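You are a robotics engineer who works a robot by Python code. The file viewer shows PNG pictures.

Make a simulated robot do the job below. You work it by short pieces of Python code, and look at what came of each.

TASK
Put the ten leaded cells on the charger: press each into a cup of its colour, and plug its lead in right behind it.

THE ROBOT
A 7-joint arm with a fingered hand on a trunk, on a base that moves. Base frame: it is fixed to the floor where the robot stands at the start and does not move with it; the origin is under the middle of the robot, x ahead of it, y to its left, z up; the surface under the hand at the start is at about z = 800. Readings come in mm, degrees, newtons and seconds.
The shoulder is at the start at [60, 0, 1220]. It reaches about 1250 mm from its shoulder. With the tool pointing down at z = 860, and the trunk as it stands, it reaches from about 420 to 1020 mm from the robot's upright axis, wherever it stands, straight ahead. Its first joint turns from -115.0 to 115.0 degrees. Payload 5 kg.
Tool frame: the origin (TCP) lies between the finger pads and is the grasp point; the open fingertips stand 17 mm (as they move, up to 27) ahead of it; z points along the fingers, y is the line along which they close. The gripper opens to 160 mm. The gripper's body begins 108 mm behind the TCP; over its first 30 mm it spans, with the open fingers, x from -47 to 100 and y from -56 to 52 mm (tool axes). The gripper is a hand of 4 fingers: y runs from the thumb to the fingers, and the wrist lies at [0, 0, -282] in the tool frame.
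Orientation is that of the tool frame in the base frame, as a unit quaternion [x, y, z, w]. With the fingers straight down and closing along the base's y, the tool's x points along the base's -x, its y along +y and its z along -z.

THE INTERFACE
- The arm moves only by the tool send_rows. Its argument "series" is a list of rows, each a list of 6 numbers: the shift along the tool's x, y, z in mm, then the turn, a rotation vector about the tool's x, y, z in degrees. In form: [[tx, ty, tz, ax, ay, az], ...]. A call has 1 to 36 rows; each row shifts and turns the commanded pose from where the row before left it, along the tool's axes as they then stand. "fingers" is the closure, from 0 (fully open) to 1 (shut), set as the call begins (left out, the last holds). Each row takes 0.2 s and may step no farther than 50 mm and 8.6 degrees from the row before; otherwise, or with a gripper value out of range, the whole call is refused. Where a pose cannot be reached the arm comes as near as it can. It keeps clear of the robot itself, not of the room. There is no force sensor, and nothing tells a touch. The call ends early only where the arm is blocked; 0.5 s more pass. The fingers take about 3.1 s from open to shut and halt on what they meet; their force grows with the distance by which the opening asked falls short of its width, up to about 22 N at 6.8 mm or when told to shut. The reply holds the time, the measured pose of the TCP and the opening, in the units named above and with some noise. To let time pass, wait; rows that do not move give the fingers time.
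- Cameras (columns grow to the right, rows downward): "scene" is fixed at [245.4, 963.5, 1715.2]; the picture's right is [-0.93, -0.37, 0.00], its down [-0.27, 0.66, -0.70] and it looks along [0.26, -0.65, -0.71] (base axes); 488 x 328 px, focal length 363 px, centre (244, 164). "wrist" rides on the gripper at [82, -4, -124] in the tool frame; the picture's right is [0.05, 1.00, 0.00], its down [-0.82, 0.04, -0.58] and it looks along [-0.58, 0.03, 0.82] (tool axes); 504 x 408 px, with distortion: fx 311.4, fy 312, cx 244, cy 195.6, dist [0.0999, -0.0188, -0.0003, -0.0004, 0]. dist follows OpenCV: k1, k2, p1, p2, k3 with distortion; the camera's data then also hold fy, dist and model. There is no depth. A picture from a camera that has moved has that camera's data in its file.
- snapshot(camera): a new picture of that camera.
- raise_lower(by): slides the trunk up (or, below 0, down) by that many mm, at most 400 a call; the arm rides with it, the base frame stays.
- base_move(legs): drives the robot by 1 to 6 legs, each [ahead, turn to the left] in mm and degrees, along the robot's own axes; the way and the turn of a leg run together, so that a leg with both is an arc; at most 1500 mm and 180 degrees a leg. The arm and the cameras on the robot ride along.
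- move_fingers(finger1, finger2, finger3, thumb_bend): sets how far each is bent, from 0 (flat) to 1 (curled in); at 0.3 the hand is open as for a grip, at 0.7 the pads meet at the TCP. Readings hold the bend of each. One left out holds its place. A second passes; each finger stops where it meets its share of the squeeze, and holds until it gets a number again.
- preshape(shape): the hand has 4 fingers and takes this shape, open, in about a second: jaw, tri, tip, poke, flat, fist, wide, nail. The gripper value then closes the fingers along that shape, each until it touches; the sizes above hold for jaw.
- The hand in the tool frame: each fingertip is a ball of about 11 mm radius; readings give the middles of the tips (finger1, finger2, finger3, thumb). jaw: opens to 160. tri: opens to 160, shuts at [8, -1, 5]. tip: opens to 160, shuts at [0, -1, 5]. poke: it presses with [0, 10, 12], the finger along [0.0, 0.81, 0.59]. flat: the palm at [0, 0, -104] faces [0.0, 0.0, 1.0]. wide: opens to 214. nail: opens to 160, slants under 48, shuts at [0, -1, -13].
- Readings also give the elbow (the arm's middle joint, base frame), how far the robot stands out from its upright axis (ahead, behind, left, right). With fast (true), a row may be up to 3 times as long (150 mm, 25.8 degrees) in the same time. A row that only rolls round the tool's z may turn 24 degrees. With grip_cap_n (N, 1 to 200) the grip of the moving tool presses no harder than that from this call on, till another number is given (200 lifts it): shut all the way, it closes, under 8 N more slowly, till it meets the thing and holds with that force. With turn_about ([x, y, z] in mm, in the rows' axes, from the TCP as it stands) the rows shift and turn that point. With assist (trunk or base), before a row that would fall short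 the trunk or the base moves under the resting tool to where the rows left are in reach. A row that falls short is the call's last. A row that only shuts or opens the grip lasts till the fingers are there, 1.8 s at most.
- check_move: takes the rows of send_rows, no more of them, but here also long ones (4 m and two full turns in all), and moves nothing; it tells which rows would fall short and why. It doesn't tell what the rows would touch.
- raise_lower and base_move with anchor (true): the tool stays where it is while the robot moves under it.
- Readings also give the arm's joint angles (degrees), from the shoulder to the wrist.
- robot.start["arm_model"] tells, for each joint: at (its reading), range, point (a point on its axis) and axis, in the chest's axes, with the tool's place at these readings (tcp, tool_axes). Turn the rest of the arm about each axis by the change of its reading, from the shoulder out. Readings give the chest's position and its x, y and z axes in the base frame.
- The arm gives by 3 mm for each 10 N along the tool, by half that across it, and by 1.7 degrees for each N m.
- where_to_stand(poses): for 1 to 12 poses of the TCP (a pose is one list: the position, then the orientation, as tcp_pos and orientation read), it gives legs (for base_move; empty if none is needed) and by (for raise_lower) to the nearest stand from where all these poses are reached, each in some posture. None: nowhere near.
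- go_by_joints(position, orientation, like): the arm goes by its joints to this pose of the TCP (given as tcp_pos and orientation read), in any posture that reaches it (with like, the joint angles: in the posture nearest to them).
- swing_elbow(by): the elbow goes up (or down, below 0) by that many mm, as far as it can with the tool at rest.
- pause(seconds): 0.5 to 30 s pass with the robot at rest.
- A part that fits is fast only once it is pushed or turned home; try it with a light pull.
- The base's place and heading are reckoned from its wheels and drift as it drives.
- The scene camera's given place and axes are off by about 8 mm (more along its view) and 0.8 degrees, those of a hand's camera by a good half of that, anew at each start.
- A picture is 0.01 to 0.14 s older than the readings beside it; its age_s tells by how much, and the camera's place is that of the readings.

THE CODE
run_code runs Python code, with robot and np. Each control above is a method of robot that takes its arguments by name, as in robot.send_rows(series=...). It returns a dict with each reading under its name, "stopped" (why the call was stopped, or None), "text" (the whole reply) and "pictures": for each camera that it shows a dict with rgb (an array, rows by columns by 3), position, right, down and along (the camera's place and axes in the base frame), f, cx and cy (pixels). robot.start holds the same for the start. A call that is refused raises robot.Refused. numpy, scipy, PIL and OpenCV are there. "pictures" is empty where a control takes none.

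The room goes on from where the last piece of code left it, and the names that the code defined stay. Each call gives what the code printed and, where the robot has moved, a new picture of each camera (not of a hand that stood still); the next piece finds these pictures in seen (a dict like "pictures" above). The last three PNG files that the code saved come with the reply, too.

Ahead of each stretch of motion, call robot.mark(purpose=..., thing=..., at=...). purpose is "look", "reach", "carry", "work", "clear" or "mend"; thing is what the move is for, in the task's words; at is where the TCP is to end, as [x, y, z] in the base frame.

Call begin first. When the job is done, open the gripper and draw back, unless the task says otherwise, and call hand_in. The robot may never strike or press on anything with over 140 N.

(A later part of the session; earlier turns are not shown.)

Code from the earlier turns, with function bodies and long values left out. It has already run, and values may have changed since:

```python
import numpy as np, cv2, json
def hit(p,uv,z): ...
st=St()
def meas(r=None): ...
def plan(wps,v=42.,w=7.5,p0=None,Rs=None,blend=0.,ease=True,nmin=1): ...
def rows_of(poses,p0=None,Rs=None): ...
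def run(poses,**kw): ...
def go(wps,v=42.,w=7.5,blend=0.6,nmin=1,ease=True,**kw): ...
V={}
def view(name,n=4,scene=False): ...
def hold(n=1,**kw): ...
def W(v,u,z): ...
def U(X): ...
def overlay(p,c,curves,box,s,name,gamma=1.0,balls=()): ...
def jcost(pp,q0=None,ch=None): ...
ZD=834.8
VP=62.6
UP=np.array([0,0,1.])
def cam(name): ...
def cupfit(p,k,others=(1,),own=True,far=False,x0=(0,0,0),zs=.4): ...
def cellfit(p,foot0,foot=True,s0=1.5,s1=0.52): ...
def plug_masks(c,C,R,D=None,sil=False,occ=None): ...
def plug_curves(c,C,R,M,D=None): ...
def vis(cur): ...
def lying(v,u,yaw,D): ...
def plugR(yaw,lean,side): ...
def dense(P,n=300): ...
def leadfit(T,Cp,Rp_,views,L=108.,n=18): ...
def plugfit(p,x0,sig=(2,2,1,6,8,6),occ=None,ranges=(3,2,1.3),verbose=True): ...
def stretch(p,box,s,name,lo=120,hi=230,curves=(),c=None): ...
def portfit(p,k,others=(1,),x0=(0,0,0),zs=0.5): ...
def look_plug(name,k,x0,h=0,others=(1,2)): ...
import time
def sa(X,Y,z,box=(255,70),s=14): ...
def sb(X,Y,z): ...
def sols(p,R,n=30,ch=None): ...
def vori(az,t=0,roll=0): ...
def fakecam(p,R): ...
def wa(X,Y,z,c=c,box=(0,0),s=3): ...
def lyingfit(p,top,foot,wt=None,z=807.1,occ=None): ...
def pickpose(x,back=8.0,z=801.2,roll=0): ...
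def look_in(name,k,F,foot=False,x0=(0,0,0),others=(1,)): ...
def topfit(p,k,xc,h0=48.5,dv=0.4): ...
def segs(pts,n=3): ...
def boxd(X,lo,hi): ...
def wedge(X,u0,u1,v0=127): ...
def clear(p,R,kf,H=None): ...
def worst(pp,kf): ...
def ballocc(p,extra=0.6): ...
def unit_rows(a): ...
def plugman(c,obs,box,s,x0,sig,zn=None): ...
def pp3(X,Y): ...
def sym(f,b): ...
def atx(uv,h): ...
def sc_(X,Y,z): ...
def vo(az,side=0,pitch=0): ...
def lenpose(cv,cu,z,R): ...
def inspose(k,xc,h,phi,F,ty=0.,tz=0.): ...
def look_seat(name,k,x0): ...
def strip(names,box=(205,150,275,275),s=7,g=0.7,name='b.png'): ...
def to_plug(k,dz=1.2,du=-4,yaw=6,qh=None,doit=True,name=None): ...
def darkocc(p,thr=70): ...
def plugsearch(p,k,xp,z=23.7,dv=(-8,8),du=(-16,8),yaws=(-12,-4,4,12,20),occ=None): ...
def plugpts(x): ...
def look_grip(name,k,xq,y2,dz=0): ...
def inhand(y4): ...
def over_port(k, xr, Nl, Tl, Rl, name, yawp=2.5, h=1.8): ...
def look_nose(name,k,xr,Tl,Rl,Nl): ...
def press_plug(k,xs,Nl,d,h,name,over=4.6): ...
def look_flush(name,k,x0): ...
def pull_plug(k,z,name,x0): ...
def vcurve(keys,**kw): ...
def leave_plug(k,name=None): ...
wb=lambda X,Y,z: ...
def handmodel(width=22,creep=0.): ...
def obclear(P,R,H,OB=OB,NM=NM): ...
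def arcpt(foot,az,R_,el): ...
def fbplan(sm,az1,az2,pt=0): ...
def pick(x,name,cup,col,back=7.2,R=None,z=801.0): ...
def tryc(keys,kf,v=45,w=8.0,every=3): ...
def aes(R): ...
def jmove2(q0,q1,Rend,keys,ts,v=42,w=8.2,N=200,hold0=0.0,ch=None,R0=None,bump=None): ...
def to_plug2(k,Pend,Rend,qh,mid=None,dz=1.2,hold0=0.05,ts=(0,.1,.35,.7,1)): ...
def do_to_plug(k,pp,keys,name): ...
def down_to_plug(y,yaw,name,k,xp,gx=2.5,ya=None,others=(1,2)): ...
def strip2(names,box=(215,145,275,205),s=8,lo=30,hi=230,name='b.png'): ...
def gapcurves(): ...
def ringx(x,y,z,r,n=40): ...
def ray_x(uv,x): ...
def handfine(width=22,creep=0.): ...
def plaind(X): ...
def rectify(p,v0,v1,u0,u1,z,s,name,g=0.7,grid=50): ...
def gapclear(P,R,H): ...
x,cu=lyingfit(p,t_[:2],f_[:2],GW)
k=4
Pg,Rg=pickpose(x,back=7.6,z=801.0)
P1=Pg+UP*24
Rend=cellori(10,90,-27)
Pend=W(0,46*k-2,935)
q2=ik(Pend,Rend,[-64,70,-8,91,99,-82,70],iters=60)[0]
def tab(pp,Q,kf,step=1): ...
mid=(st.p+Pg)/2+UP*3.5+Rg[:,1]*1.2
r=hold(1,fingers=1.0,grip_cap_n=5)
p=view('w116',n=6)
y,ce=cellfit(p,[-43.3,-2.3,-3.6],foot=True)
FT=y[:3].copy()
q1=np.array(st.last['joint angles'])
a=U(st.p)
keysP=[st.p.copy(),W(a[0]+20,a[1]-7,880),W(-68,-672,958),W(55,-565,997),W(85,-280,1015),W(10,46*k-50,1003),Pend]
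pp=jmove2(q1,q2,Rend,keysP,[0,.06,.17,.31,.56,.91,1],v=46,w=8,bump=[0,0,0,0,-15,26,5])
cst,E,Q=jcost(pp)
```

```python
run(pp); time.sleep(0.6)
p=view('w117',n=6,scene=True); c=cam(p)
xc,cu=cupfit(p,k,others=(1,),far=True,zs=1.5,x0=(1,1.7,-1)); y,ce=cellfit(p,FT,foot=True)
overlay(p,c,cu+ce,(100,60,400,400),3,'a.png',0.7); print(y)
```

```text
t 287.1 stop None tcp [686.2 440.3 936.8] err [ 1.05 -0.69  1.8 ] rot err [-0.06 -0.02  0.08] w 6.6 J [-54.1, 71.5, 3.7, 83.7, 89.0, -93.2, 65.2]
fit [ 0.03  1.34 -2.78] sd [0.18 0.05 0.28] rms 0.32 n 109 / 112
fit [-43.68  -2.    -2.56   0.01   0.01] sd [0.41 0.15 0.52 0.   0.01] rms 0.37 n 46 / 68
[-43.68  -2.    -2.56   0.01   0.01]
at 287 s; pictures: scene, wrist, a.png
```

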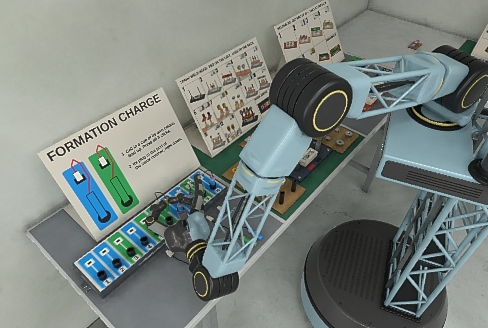

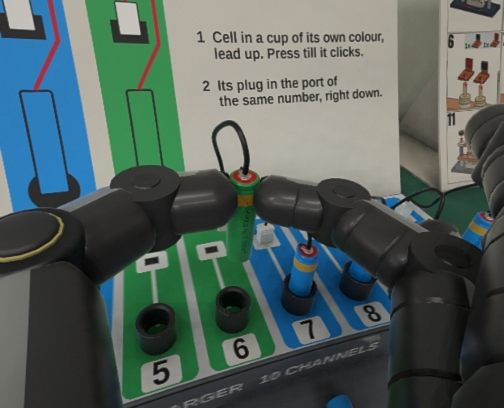

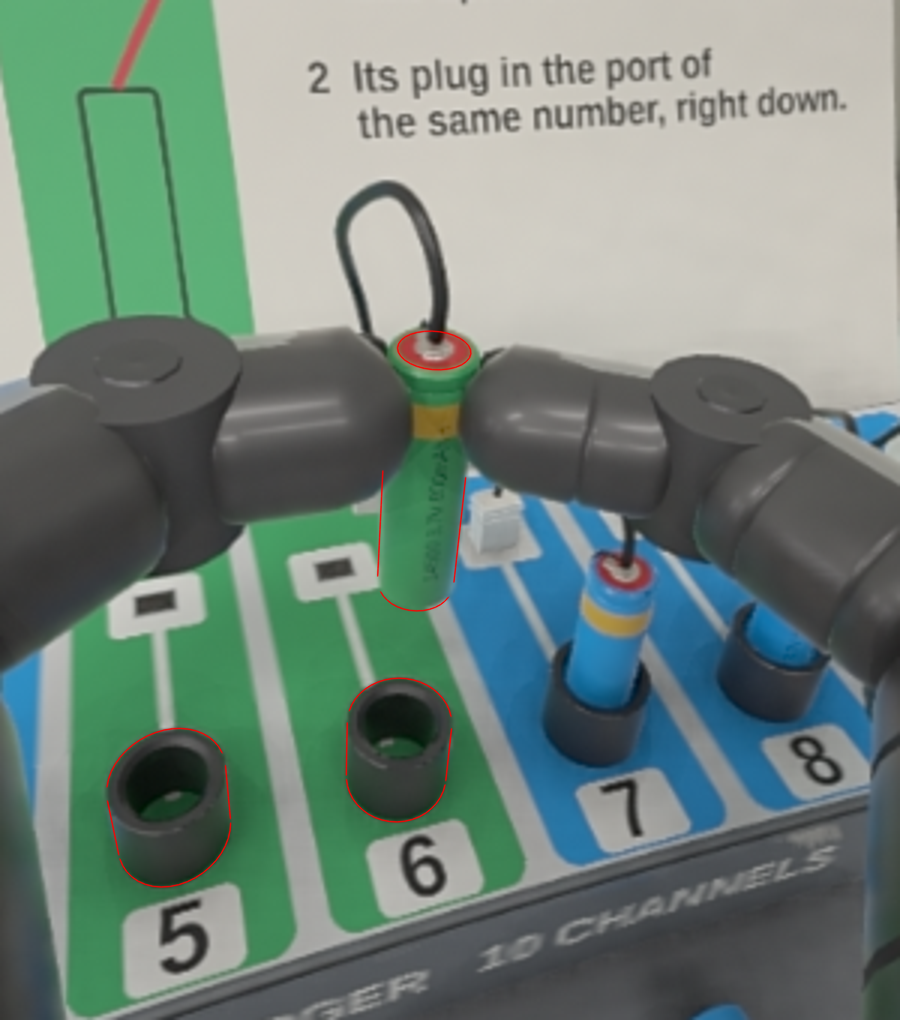

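```python
FT=np.array([-43.6,-2.0,-2.9]); TY=0.006
go([inspose(k,xc,36,15,FT,TY)+(14,),inspose(k,xc,20.8,15,FT,TY)+(9,)],w=5); time.sleep(0.4)
xc2,y=look_in('w118',k,FT,x0=xc)
```

```text
t 288.4 stop None tcp [690.5 439.1 897.3] err [ 2.8  -2.02  0.87] rot err [-0.09  0.03 -0.32] w 6.6 J [-54.1, 75.2, 3.3, 82.1, 87.0, -92.2, 66.5]
fit [-0.85  2.22 -1.51] sd [0.2  0.05 0.25] rms 0.39 n 89 / 92
fit [-43.51  -1.67  -2.8    0.     0.01] sd [0.42 0.22 0.58 0.   0.01] rms 0.35 n 43 / 54
foot rel deck [ 0.89 -1.22 19.62] with F [ 0.89 -0.88 19.53]
at 289 s; pictures: scene, wrist, a.png
```

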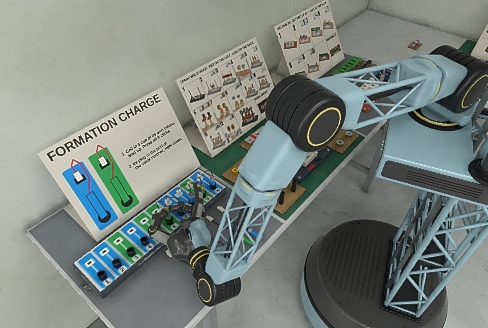

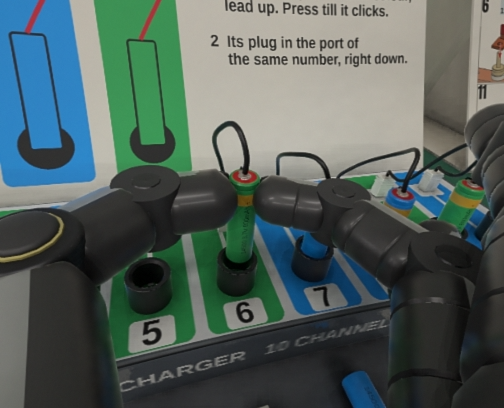

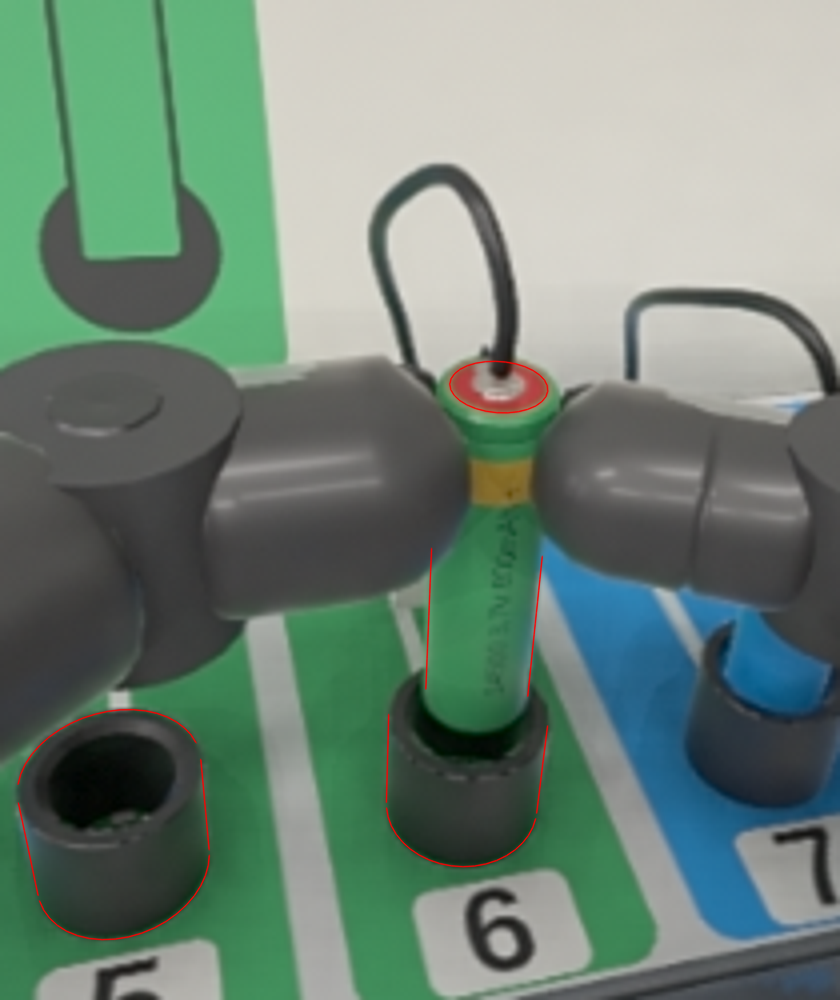

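```python
FT=np.array([-43.55,-1.75,-2.85]); TY=0.003
run([inspose(k,xc2,h,ph,FT,TY) for h,ph in ((19.3,15),(17.3,15),(13,15),(8.5,18))])
assert meas()[0][2]-st.p[2]<3
Pe,Re=inspose(k,xc2,-5,18,FT,TY)
robot.mark(purpose='work',thing='press the green cell into cup 6',at=[float(v) for v in Pe])
run([(st.p.copy(),st.R)]*2+plan([(Pe,Re)],v=3.5,ease=False),fingers=1.0,grip_cap_n=25); time.sleep(0.4)
xs=look_seat('w119',k,xc2+[0,0,-4]); print(U(st.p))
```

```text
t 289.8 stop None tcp [688.2 439.  885.7] err [ 1.2  -3.28  0.35] rot err [-0.09  0.23 -0.01] w 6.5 J [-54.0, 77.4, 3.7, 78.2, 89.2, -94.0, 65.5]
t 291.3 stop None tcp [689.7 440.3 876.7] err [ 2.7  -1.98  4.85] rot err [0.09 0.31 0.02] w 3.9 J [-54.0, 78.6, 3.7, 77.1, 89.1, -94.0, 65.6]
fit [-0.44  1.77 -5.37] sd [0.61 0.24 0.75] rms 0.46 n 35 / 36
fit [ 0.06 -0.36 50.2 ] sd [0.38 0.16 0.26] rms 0.18 n 32 / 32
fit [ 0.1  -0.02 50.13] sd [0.39 0.33 0.27] rms 0.19 n 32 / 32
top vs neighbour 0.07069451961513096 [[30.4, 94.9, 4.1], [0.0, 13.4, -11.6], [-30.6, 95.2, 6.0], [-0.3, -15.9, -14.8]]
[  1.36 183.8  871.85]
at 291 s; pictures: scene, wrist, a.png
```

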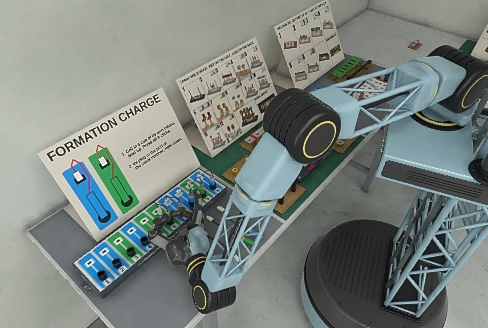

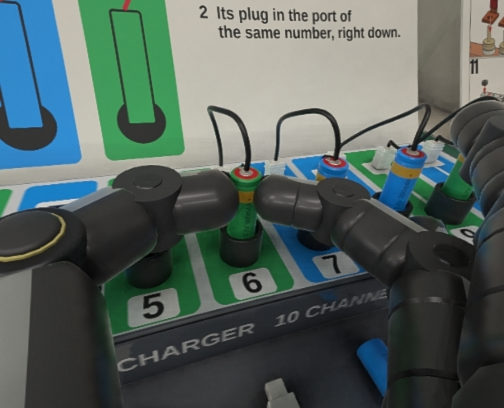

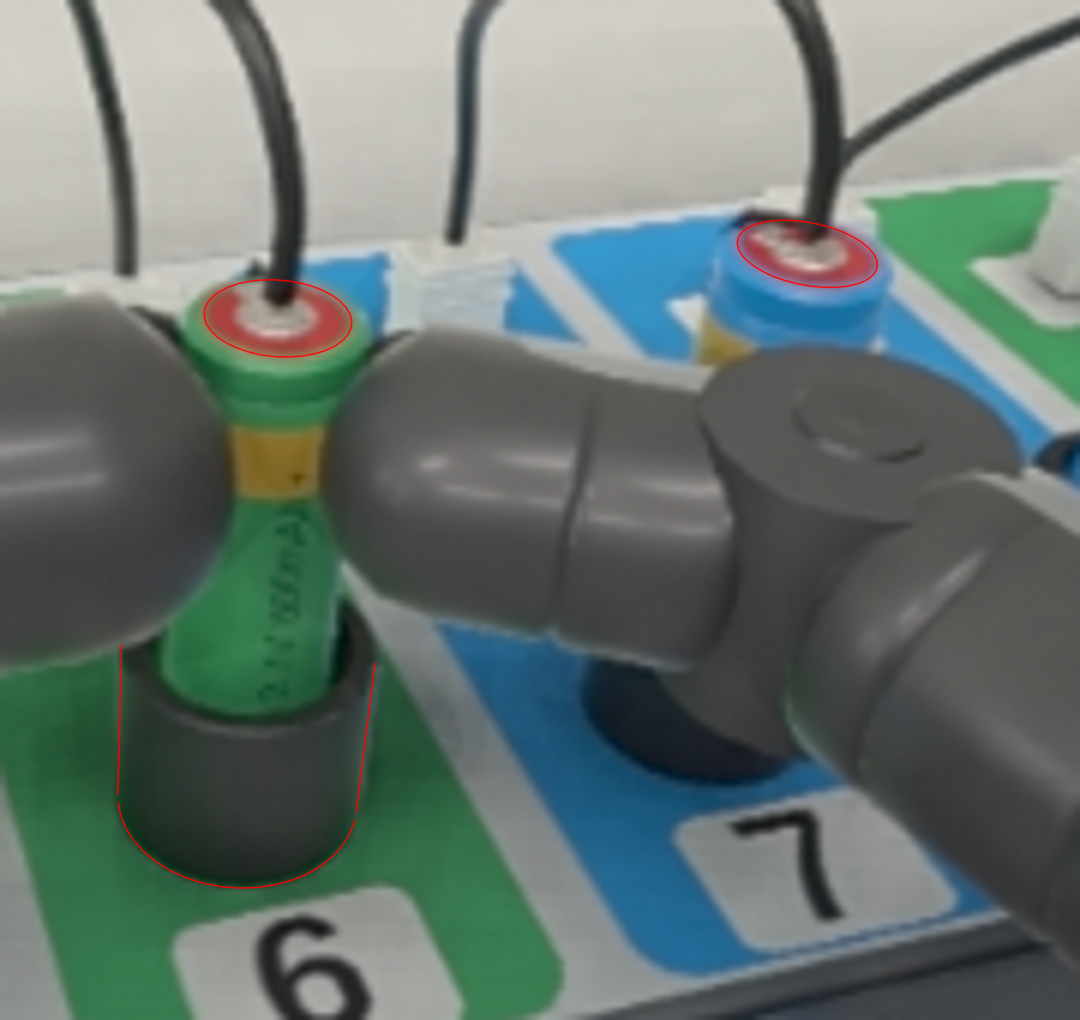

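```python
tgt=st.p.copy(); tgt[2]=878.2
robot.mark(purpose='work',thing='light pull on the cell in cup 6',at=[float(v) for v in tgt])
go([(tgt,st.R)],v=3.2,ease=False); time.sleep(0.4)
xs2=look_seat('w120',k,xc2+[0,0,1]); p=V['w120']; c=cam(p)
stretch(p,(190,140,320,200),10,'b.png',120,240)
```

```text
t 292.1 stop None tcp [689.3 441.1 878.5] err [ 2.3  -1.18  0.3 ] rot err [-0.01  0.25 -0.09] w 3.9 J [-54.0, 78.3, 3.8, 77.5, 89.1, -93.9, 65.5]
fit [-0.87  1.9  -0.56] sd [0.6  0.23 0.74] rms 0.41 n 35 / 36
fit [ 0.08 -0.33 51.84] sd [0.39 0.17 0.26] rms 0.21 n 32 / 32
fit [ 0.07  0.26 49.66] sd [0.38 0.32 0.27] rms 0.22 n 30 / 32
top vs neighbour 2.1861560640614996 [[30.4, 94.9, 4.1], [0.0, 13.4, -11.6], [-30.6, 95.2, 6.0], [-0.3, -15.9, -14.8]]
at 292 s; pictures: scene, wrist, a.png, b.png
```

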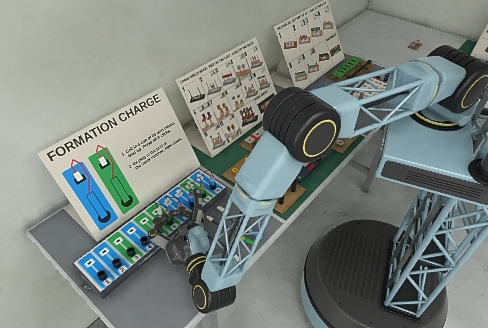

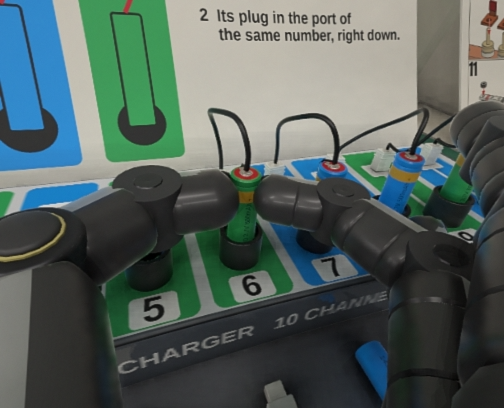

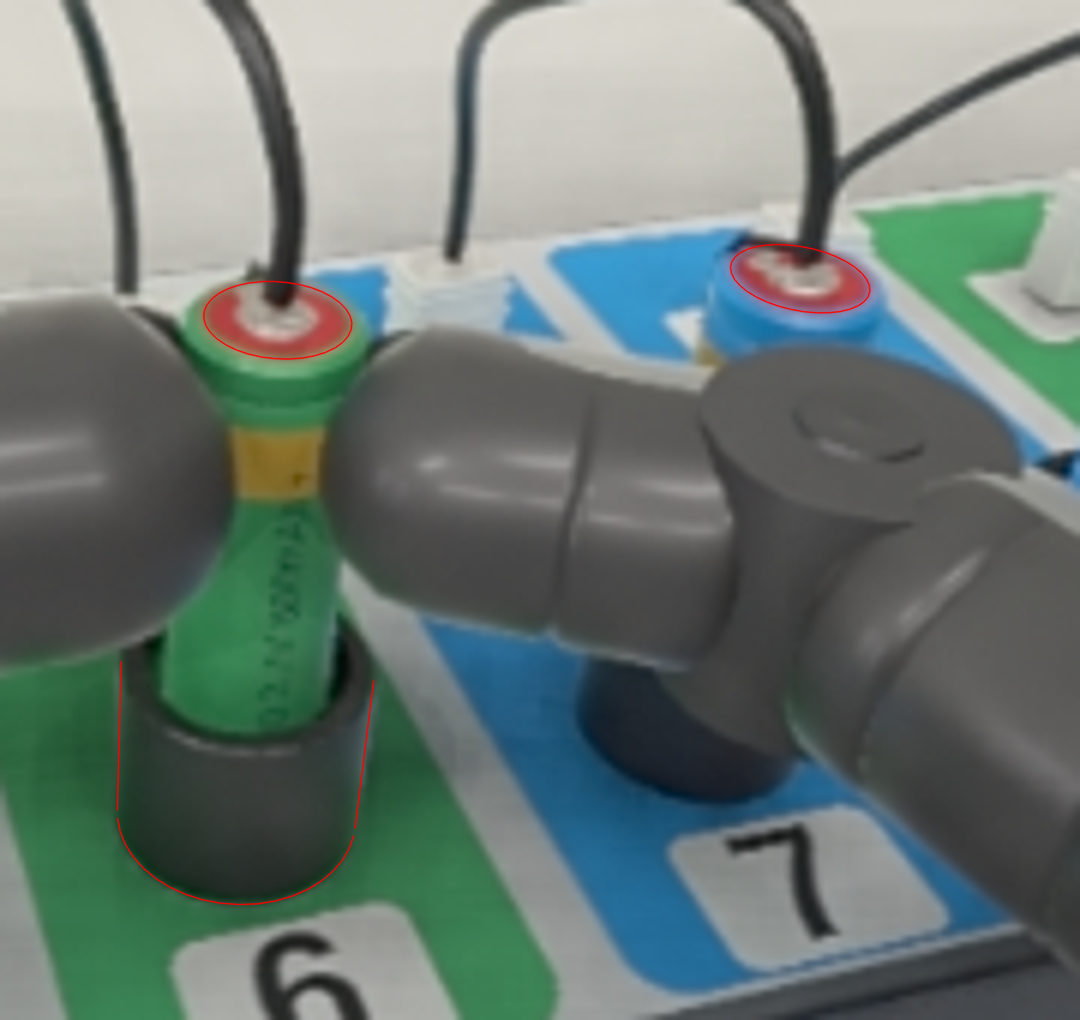

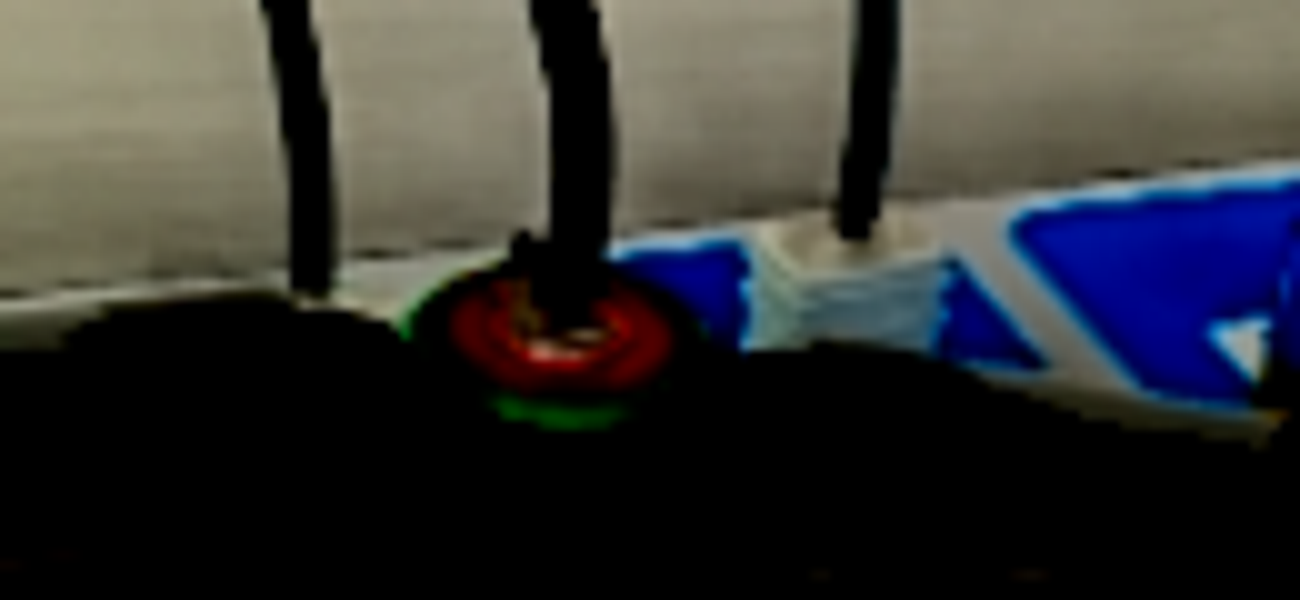

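```python
import io,contextlib
def quiet(f,*a,**k_):
    with contextlib.redirect_stdout(io.StringIO()): return f(*a,**k_)
for n,kk,dz in (('w18',0,-1),('w19',0,-2),('w20',0,-4),('w21',0,-5),('w22',0,0),('w23',0,-1),('w50',1,-4),('w51',1,-6),('w52',1,-8),('w53',1,-1),('w54',1,-1),('w76',2,-4),('w77',2,1),('w96',3,-5),('w97',3,0),('w119',4,-5),('w120',4,0)):
    q=V[n]; x_,_=quiet(cupfit,q,kk,others=(),zs=1,x0=(-0.3,1.8,dz)); a_,_=quiet(topfit,q,kk,x_)
    b_=quiet(topfit,q,kk-1,x_)[0][2] if kk>0 else 0
    top=q['cmd'][1].T@(W(*(x_+[a_[0],46*kk+a_[1],ZD+a_[2]]))-q['cmd'][0])
    print(n,'cmd z',round(q['cmd'][0][2],1),'meas',q['meas'][0][2],'err',round(q['meas'][0][2]-q['cmd'][0][2],1),'x',np.round(x_,1),'top',round(a_[2],2),'nb',round(b_,2),'top in tool',np.round(top,1),q['width'],q['tips'][2])
```

```text
w18 cmd z 883.0 meas 883.6 err 0.6 x [ 1.7  1.  -1.8] top 58.14 nb 0 top in tool [ 8.2 -2.1 -3.5] 6.2 [-28.9 100.5   2. ]
w19 cmd z 875.0 meas 877.0 err 2.0 x [ 1.3  1.1 -2.8] top 51.66 nb 0 top in tool [ 8.7 -2.2 -3.6] 4.5 [-30.   96.    4.6]
w20 cmd z 872.0 meas 874.2 err 2.2 x [ 1.7  0.6 -3.9] top 49.54 nb 0 top in tool [ 8.5 -2.2 -3.3] 4.5 [-30.   96.    4.6]
w21 cmd z 869.6 meas 873.1 err 3.5 x [ 1.2  1.  -5.3] top 49.06 nb 0 top in tool [ 8.9 -2.2 -3.7] 4.5 [-30.   96.    4.6]
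w22 cmd z 874.4 meas 873.4 err -1.0 x [ 1.5  1.  -0.6] top 48.96 nb 0 top in tool [ 8.7 -2.2 -3.5] 4.2 [-30.   96.    4.6]
w23 cmd z 873.4 meas 873.9 err 0.5 x [ 1.2  1.2 -1.4] top 48.92 nb 0 top in tool [ 8.9 -2.1 -3.7] 23.9 [-30.8 125.1 -14.7]
w50 cmd z 872.4 meas 874.9 err 2.5 x [ 3.2  1.6 -4.7] top 50.6 nb 49.99 top in tool [ 8.3 -2.4 -1.1] 3.4 [-29.7 102.4   2. ]
w51 cmd z 869.9 meas 873.6 err 3.7 x [ 4.3  1.5 -6.5] top 51.13 nb 50.5 top in tool [ 9.6 -2.4 -0.1] 3.5 [-29.9  95.3   3.4]
w52 cmd z 867.9 meas 873.4 err 5.5 x [ 0.4  1.3 -8. ] top 53.0 nb 52.66 top in tool [11.9 -2.4 -3.1] 2.5 [-29.9  95.3   3.4]
w53 cmd z 874.4 meas 873.7 err -0.7 x [ 4.4  1.4 -1.7] top 51.35 nb 50.26 top in tool [10.  -2.3  0. ] 2.2 [-29.9  95.3   3.4]
w54 cmd z 873.2 meas 873.5 err 0.3 x [ 1.3  2.6 -2. ] top 50.38 nb 49.38 top in tool [10.  -2.6 -2.9] 22.6 [-29.6 123.9 -14.4]
w76 cmd z 871.9 meas 875.8 err 3.9 x [-0.5  1.7 -5. ] top 49.03 nb 50.05 top in tool [ 7.  -1.9 -3.6] 3.2 [-29.2  94.1   3.9]
w77 cmd z 877.6 meas 876.0 err -1.6 x [-0.1  1.7  0.5] top 48.89 nb 49.95 top in tool [ 6.7 -1.9 -3.2] 3.1 [-29.2  94.1   3.9]
w96 cmd z 871.9 meas 876.0 err 4.1 x [-0.3  2.1 -5.2] top 49.44 nb 49.23 top in tool [ 7.1 -2.5 -3.4] 3.1 [-30.   95.3   4.4]
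w97 cmd z 877.6 meas 876.2 err -1.4 x [ 0.2  1.9 -0.1] top 49.62 nb 49.38 top in tool [ 6.7 -2.5 -3. ] 3.1 [-30.   95.3   4.4]
w119 cmd z 871.8 meas 876.7 err 4.9 x [-0.8  1.9 -4.9] top 49.97 nb 49.89 top in tool [ 8.  -1.  -2.5] 3.9 [-30.6  95.2   6. ]
w120 cmd z 878.2 meas 878.5 err 0.3 x [-1.2  2.  -0.2] top 51.64 nb 49.48 top in tool [ 8.1 -1.  -2.9] 3.9 [-30.6  95.2   6. ]
at 292 s; pictures: none, as the robot has not moved
```

```python
tgt=st.p.copy(); tgt[2]=895.5
robot.mark(purpose='work',thing='lift the loose cell clear of cup 6 and press it home again',at=[float(v) for v in tgt])
go([(tgt,st.R)],v=6,ease=False); time.sleep(0.4)
xc3,y=look_in('w121',k,FT+[1,0.7,0],x0=xc2); print(y)
```

```text
t 293.8 stop None tcp [686.9 440.5 896.2] err [-0.1  -1.78  0.7 ] rot err [ 0.06  0.23 -0.01] w 3.9 J [-53.9, 76.3, 3.9, 79.2, 89.1, -94.1, 65.3]
fit [-0.19  2.66 -1.33] sd [0.19 0.05 0.24] rms 0.41 n 91 / 92
fit [-42.12  -1.44  -2.63   0.01   0.02] sd [0.44 0.2  0.63 0.   0.01] rms 0.35 n 41 / 54
foot rel deck [-0.55 -0.8  19.9 ] with F [-0.88 -1.1  19.47]
[-42.12  -1.44  -2.63   0.01   0.02]
at 294 s; pictures: scene, wrist, a.png
```

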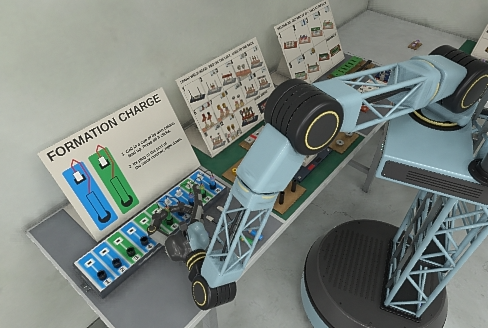

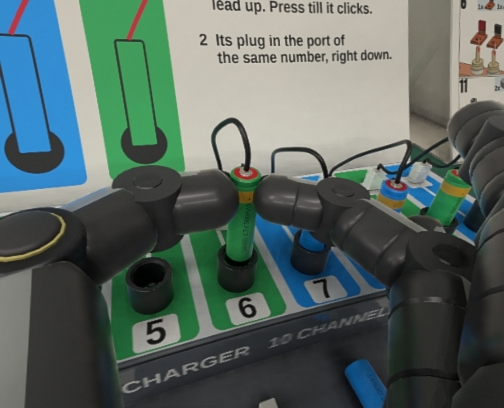

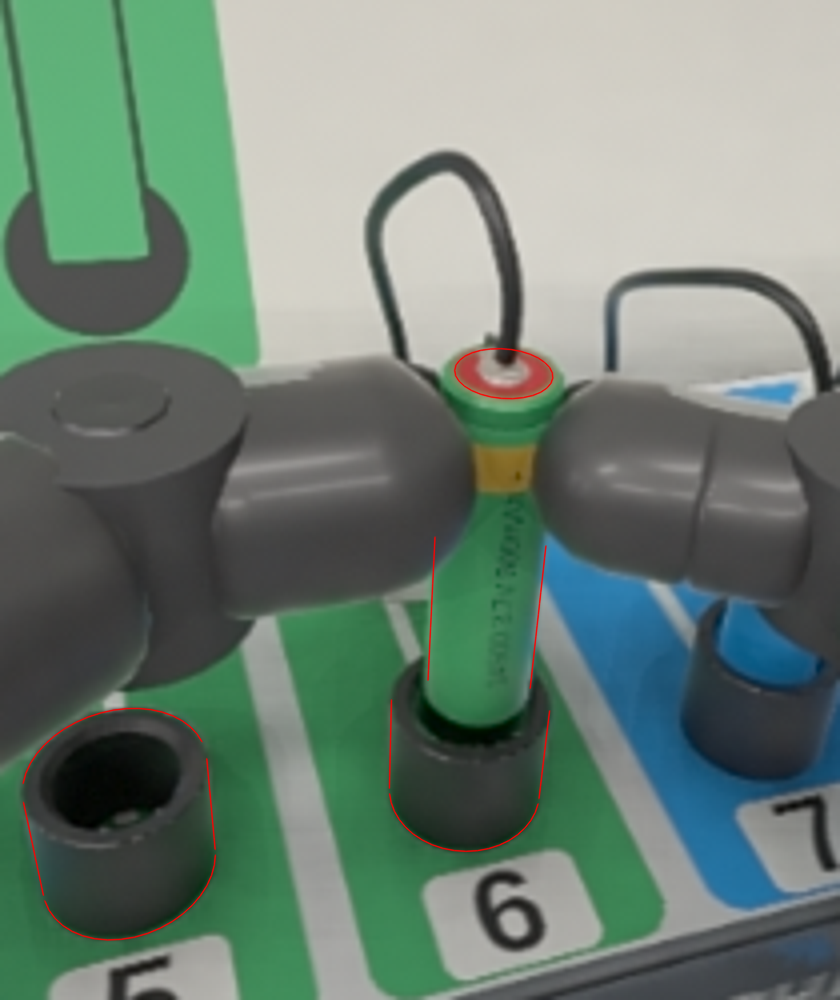

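```python
FT=np.array([-42.15,-1.5,-2.8]); TY=0.022
run([inspose(k,xc3,h,ph,FT,TY) for h,ph in ((18.5,18),(14,19),(8.5,21),(4,21))])
print(meas()[0][2]-st.p[2])
Pe,Re=inspose(k,xc3,-5.3,21,FT,TY)
run(plan([(Pe,Re)],v=2.4,ease=False),fingers=1.0,grip_cap_n=25); time.sleep(0.4)
xs=look_seat('w122',k,xc3+[0,0,-4]); print(U(st.p))
```

```text
t 294.9 stop None tcp [688.9 440.8 882.2] err [ 0.67 -2.47  2.55] rot err [ 0.01  0.38 -0.06] w 3.9 J [-53.6, 79.1, 4.4, 74.5, 91.1, -95.7, 62.5]
2.5529276727112347
t 295.9 stop None tcp [689.4 441.5 876.2] err [ 1.17 -1.77  5.85] rot err [0.01 0.48 0.14] w 3.9 J [-53.6, 79.9, 4.3, 73.8, 91.0, -95.8, 62.6]
fit [-0.82  2.53 -5.62] sd [0.61 0.3  0.77] rms 0.48 n 35 / 36
fit [ 0.12  0.97 49.79] sd [0.4  0.2  0.27] rms 0.26 n 32 / 32
fit [ 0.18  0.44 49.6 ] sd [0.43 0.4  0.3 ] rms 0.25 n 32 / 32
top vs neighbour 0.19962716316429407 [[30.1, 93.6, 4.0], [0.0, 13.4, -11.6], [-30.2, 93.7, 4.8], [-0.3, -15.9, -14.8]]
[  2.22 185.12 870.35]
at 296 s; pictures: scene, wrist, a.png
```

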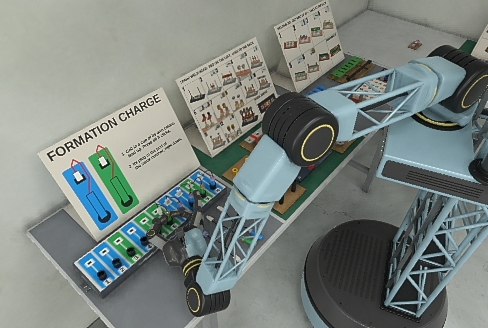

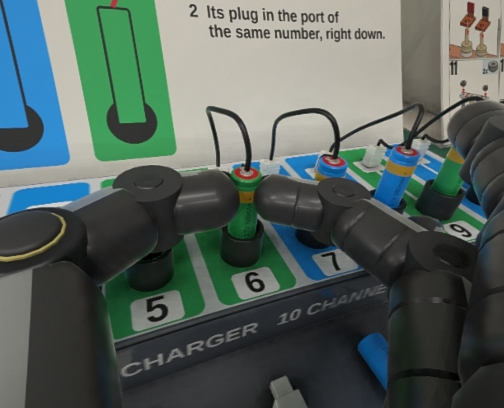

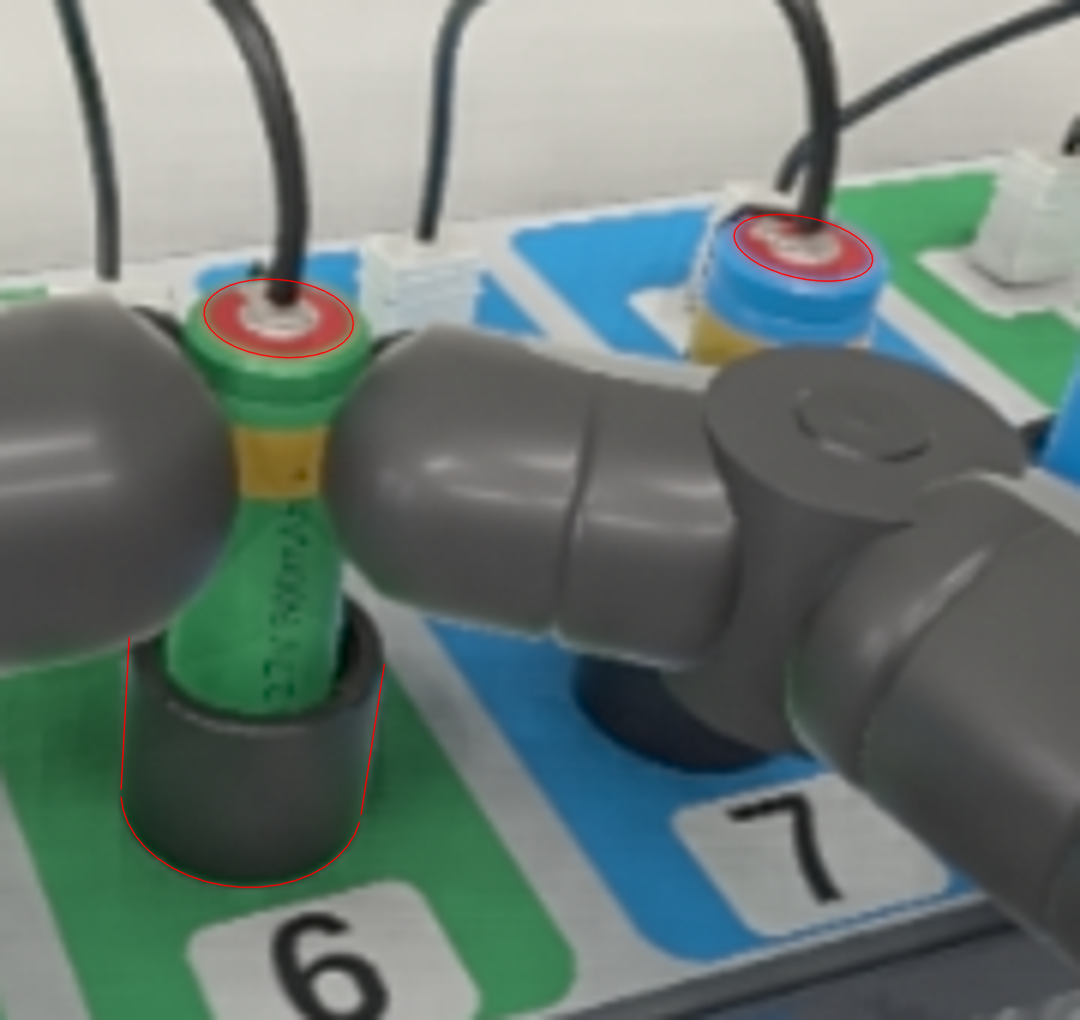

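```python
tgt=st.p.copy(); tgt[2]=877.7
robot.mark(purpose='work',thing='light pull on the cell in cup 6',at=[float(v) for v in tgt])
go([(tgt,st.R)],v=2.6,ease=False); time.sleep(0.4)
xs2=look_seat('w123',k,xc3+[0,0,1]); p=V['w123']; c=cam(p)
```

```text
t 296.7 stop None tcp [689.5 441.5 876.5] err [ 1.27 -1.77 -1.2 ] rot err [ 0.24  0.21 -0.04] w 3.5 J [-53.6, 79.4, 4.4, 74.4, 91.0, -95.6, 62.6]
fit [0.46 2.12 0.22] sd [0.66 0.31 0.83] rms 0.45 n 35 / 36
fit [-0.01  0.89 50.43] sd [0.38 0.19 0.26] rms 0.28 n 32 / 32
fit [ 0.13 -0.32 49.95] sd [0.4  0.38 0.28] rms 0.25 n 32 / 32
top vs neighbour 0.4872820668009794 [[30.1, 93.6, 4.0], [0.0, 13.4, -11.6], [-30.2, 93.7, 4.8], [-0.3, -15.9, -14.8]]
at 297 s; pictures: scene, wrist, a.png
```

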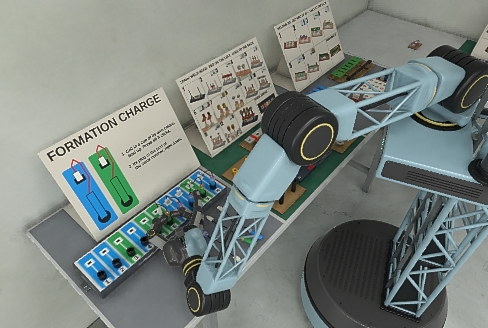

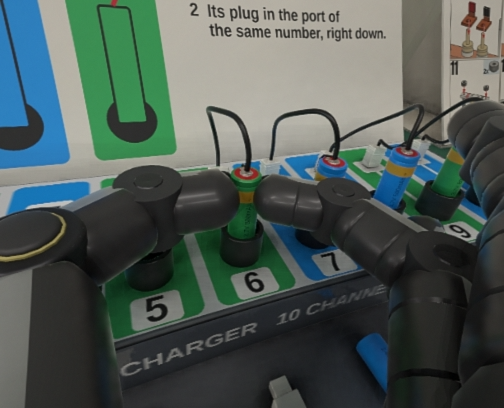

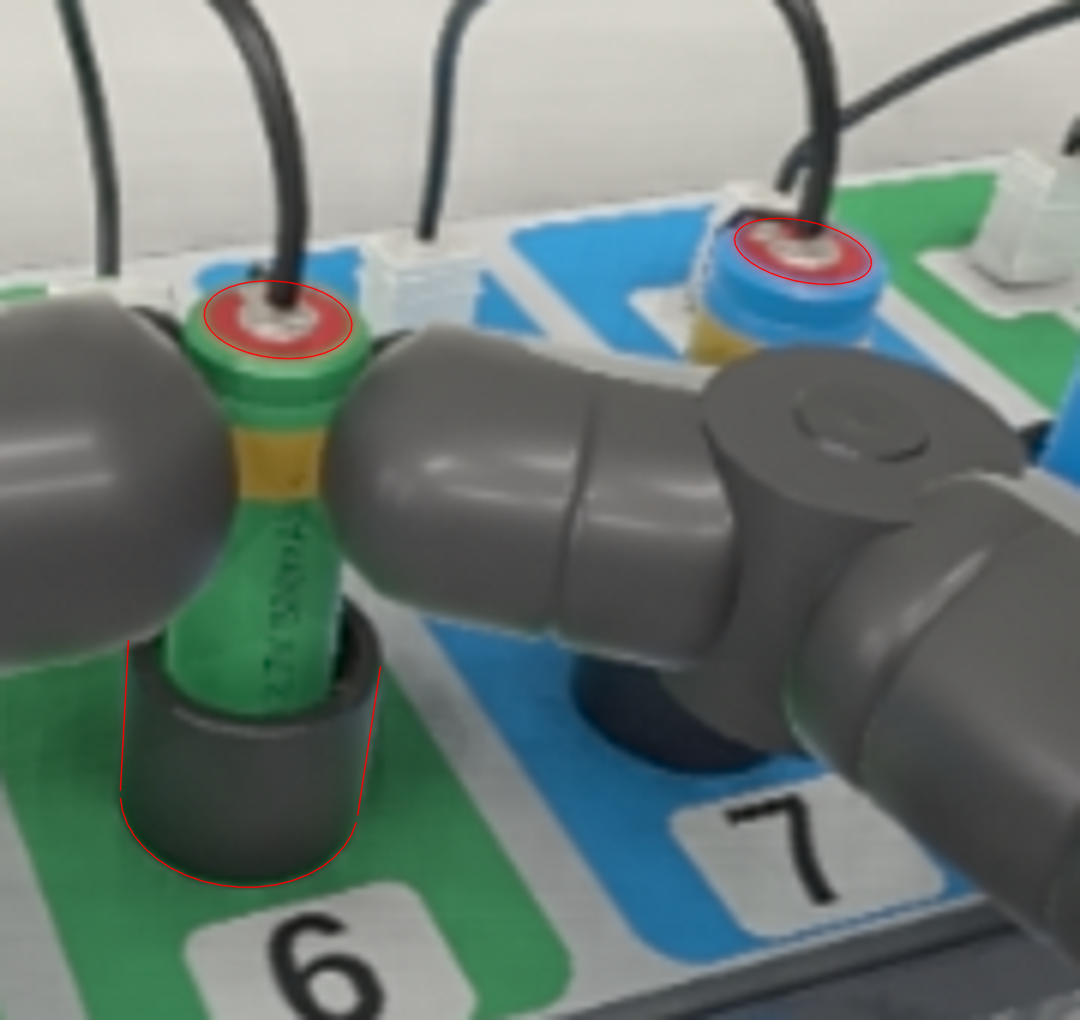

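```python
pl=U(hit(c,(218.2,166.3),858.5+xs2[2]))-xs2; print(pl-[VP,46*k,0])
pp,Q,keys=to_plug2(k,W(pl[0]+1,pl[1]+1,932),plugR(0,0,-2),[-30,45,8,90,-10,41,-30],dz=1.9)
print(np.round(Q[::3]).astype(int).tolist())
```

```text
[-10.91  -3.52 858.5 ]
26 2189 0.0 [-26.  52.   9.  80.  -8.  46. -35.] [-25.  52.  10.  80. -10.  46. -34.] {'sign': (90, 17), 'b2': (267, 24), 'b3': (745, 3), 'leads': (15, 2), 'cups': (27, 0), 'deck': (40, 0), 'table': (45, 0), 'posts': (328, 1)}
[[-54, 79, 4, 74, 91, -96, 63], [-55, 71, 5, 88, 85, -87, 56], [-52, 58, 5, 104, 74, -71, 46], [-47, 47, 6, 114, 62, -52, 33], [-40, 41, 5, 117, 47, -32, 20], [-32, 40, 5, 113, 30, -12, 9], [-25, 41, 9, 105, 15, 6, -3], [-22, 44, 10, 96, 5, 23, -16], [-24, 50, 11, 86, -5, 39, -28]]
at 297 s; pictures: none, as the robot has not moved
```

```python
p=do_to_plug(k,pp,keys,'w124'); c=cam(p)
xp,cu=portfit(p,k,(1,2,3),x0=(-0.5,2.2,0),zs=1.5)
box=(222,88,266,132); stretch(p,box,22,'a.png',60,250)
stretch(p,(0,0,330,170),4,'b.png',0,250,curves=cu,c=c)
```

```text
t 298.2 stop None tcp [689.6 441.4 876.5] err [ 1.37 -1.87  0.7 ] rot err [0.27 0.23 0.14] w 23.0 J [-53.6, 79.5, 4.4, 74.1, 90.9, -95.6, 62.6]
t 303.9 stop None tcp [737.5 423.1 933.1] err [ 2.42 -1.04  1.1 ] rot err [ 0.   -0.14 -0.26] w 22.8 J [-25.9, 52.5, 9.1, 80.2, -8.3, 46.4, -35.1]
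fit [-2.39  1.12 -0.82] sd [0.14 0.16 0.31] rms 0.37 n 118 / 120
at 304 s; pictures: scene, wrist, a.png, b.png
```

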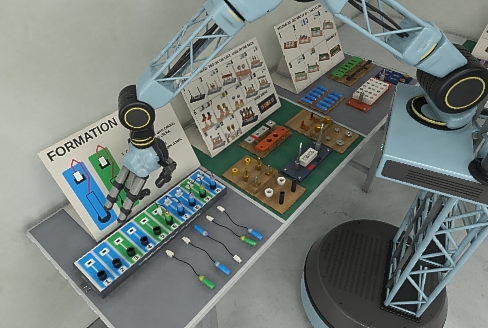

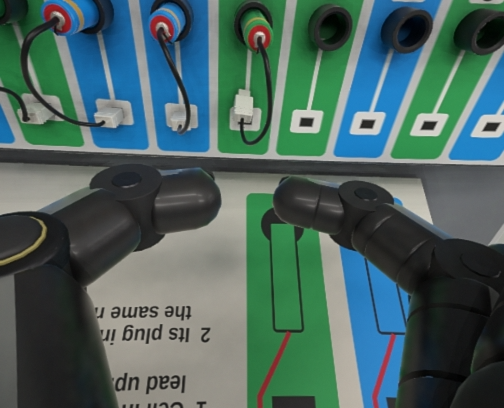

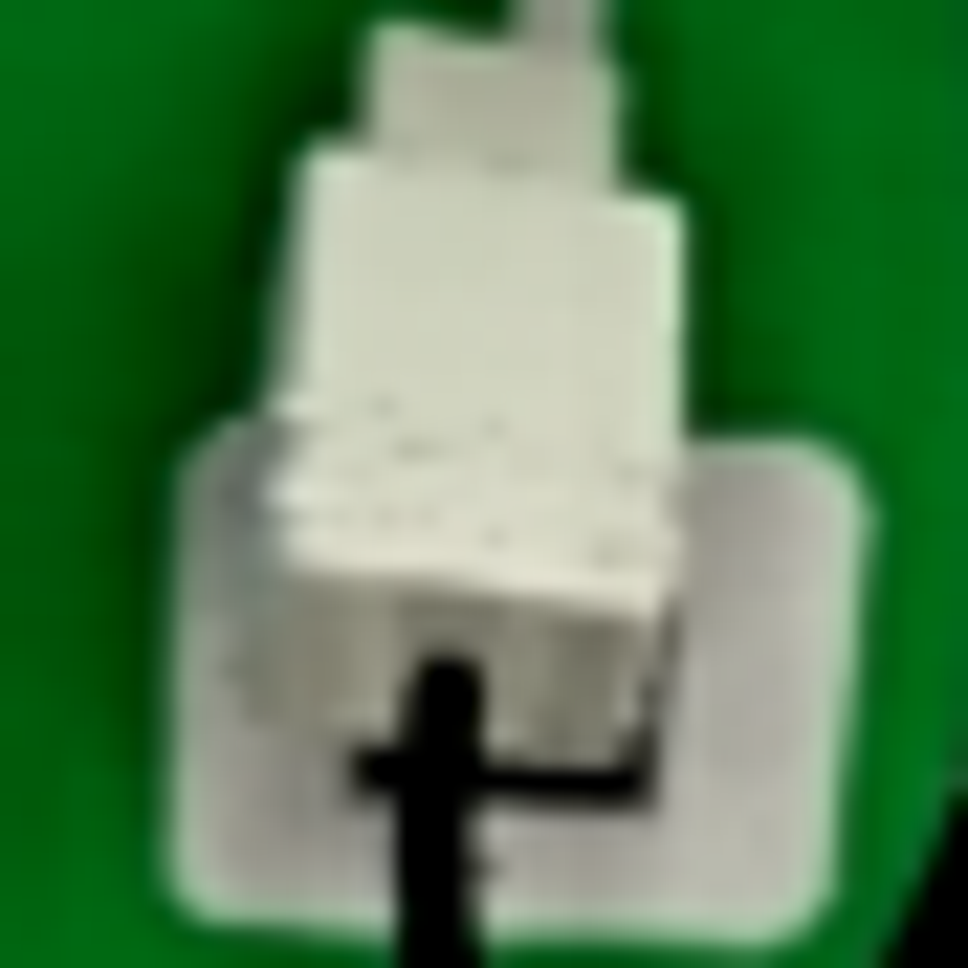

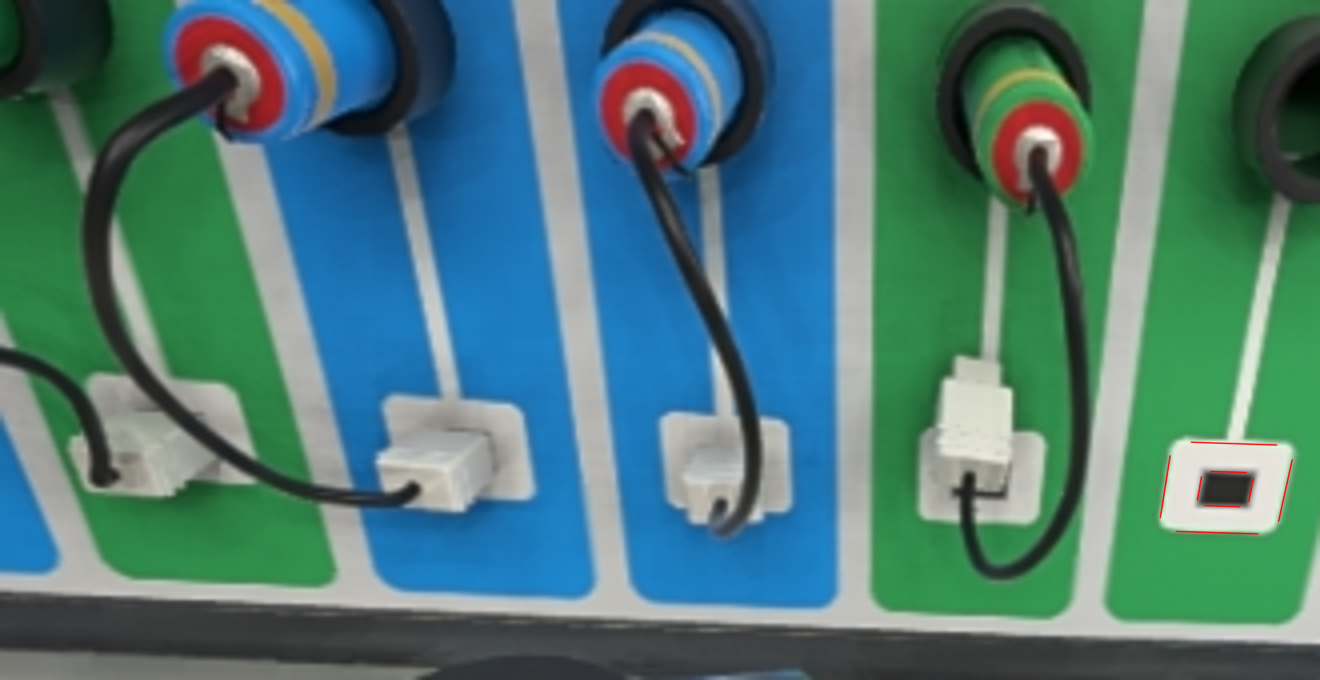

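```python
y=plugman(c,{'noseL':(368,20),'noseR':(622,58),'shL':(303,140),'shR':(685,203),'tfL':(272,562),'tfR':(667,618),'tbL':(236,722),'tbR':(627,776),'lead':(445,680)},box[:2],22,[50,46*k-2,857,-3,20,0],[5,5,4,10,15,6],zn=(ZD+xp[2],0.3))
Cq,Rq=W(*y[:3]),plugR(*y[3:]); pc=vis(plug_curves(c,Cq,Rq,plug_masks(c,Cq,Rq)))
stretch(p,box,22,'b.png',60,250,curves=pc,c=c)
print('nose rel port',U(plugpts(y)['nc'])-xp-[VP,46*k,ZD],'top',y[:3]-xp-[VP,46*k,ZD])
stretch(p['scene'],(145,190,195,235),18,'a.png',0,255)
```

```text
[ 50.39 182.03 856.4   -5.62  25.61  -0.78] [ 0.2 -0.1  0.   0.2 -0.5 -0.2  0.  -0.4 -0.5 -0.4  0.2  0.1  0.1  0.7 -0.2  1.1  0.6 -0.7 -0.1  0.1  0.  -0.1 -0.3  0.4 -0.1]
nose rel port [-19.97  -1.77   1.05] top [-9.81 -3.09 22.42]
at 304 s; pictures: b.png, a.png
```

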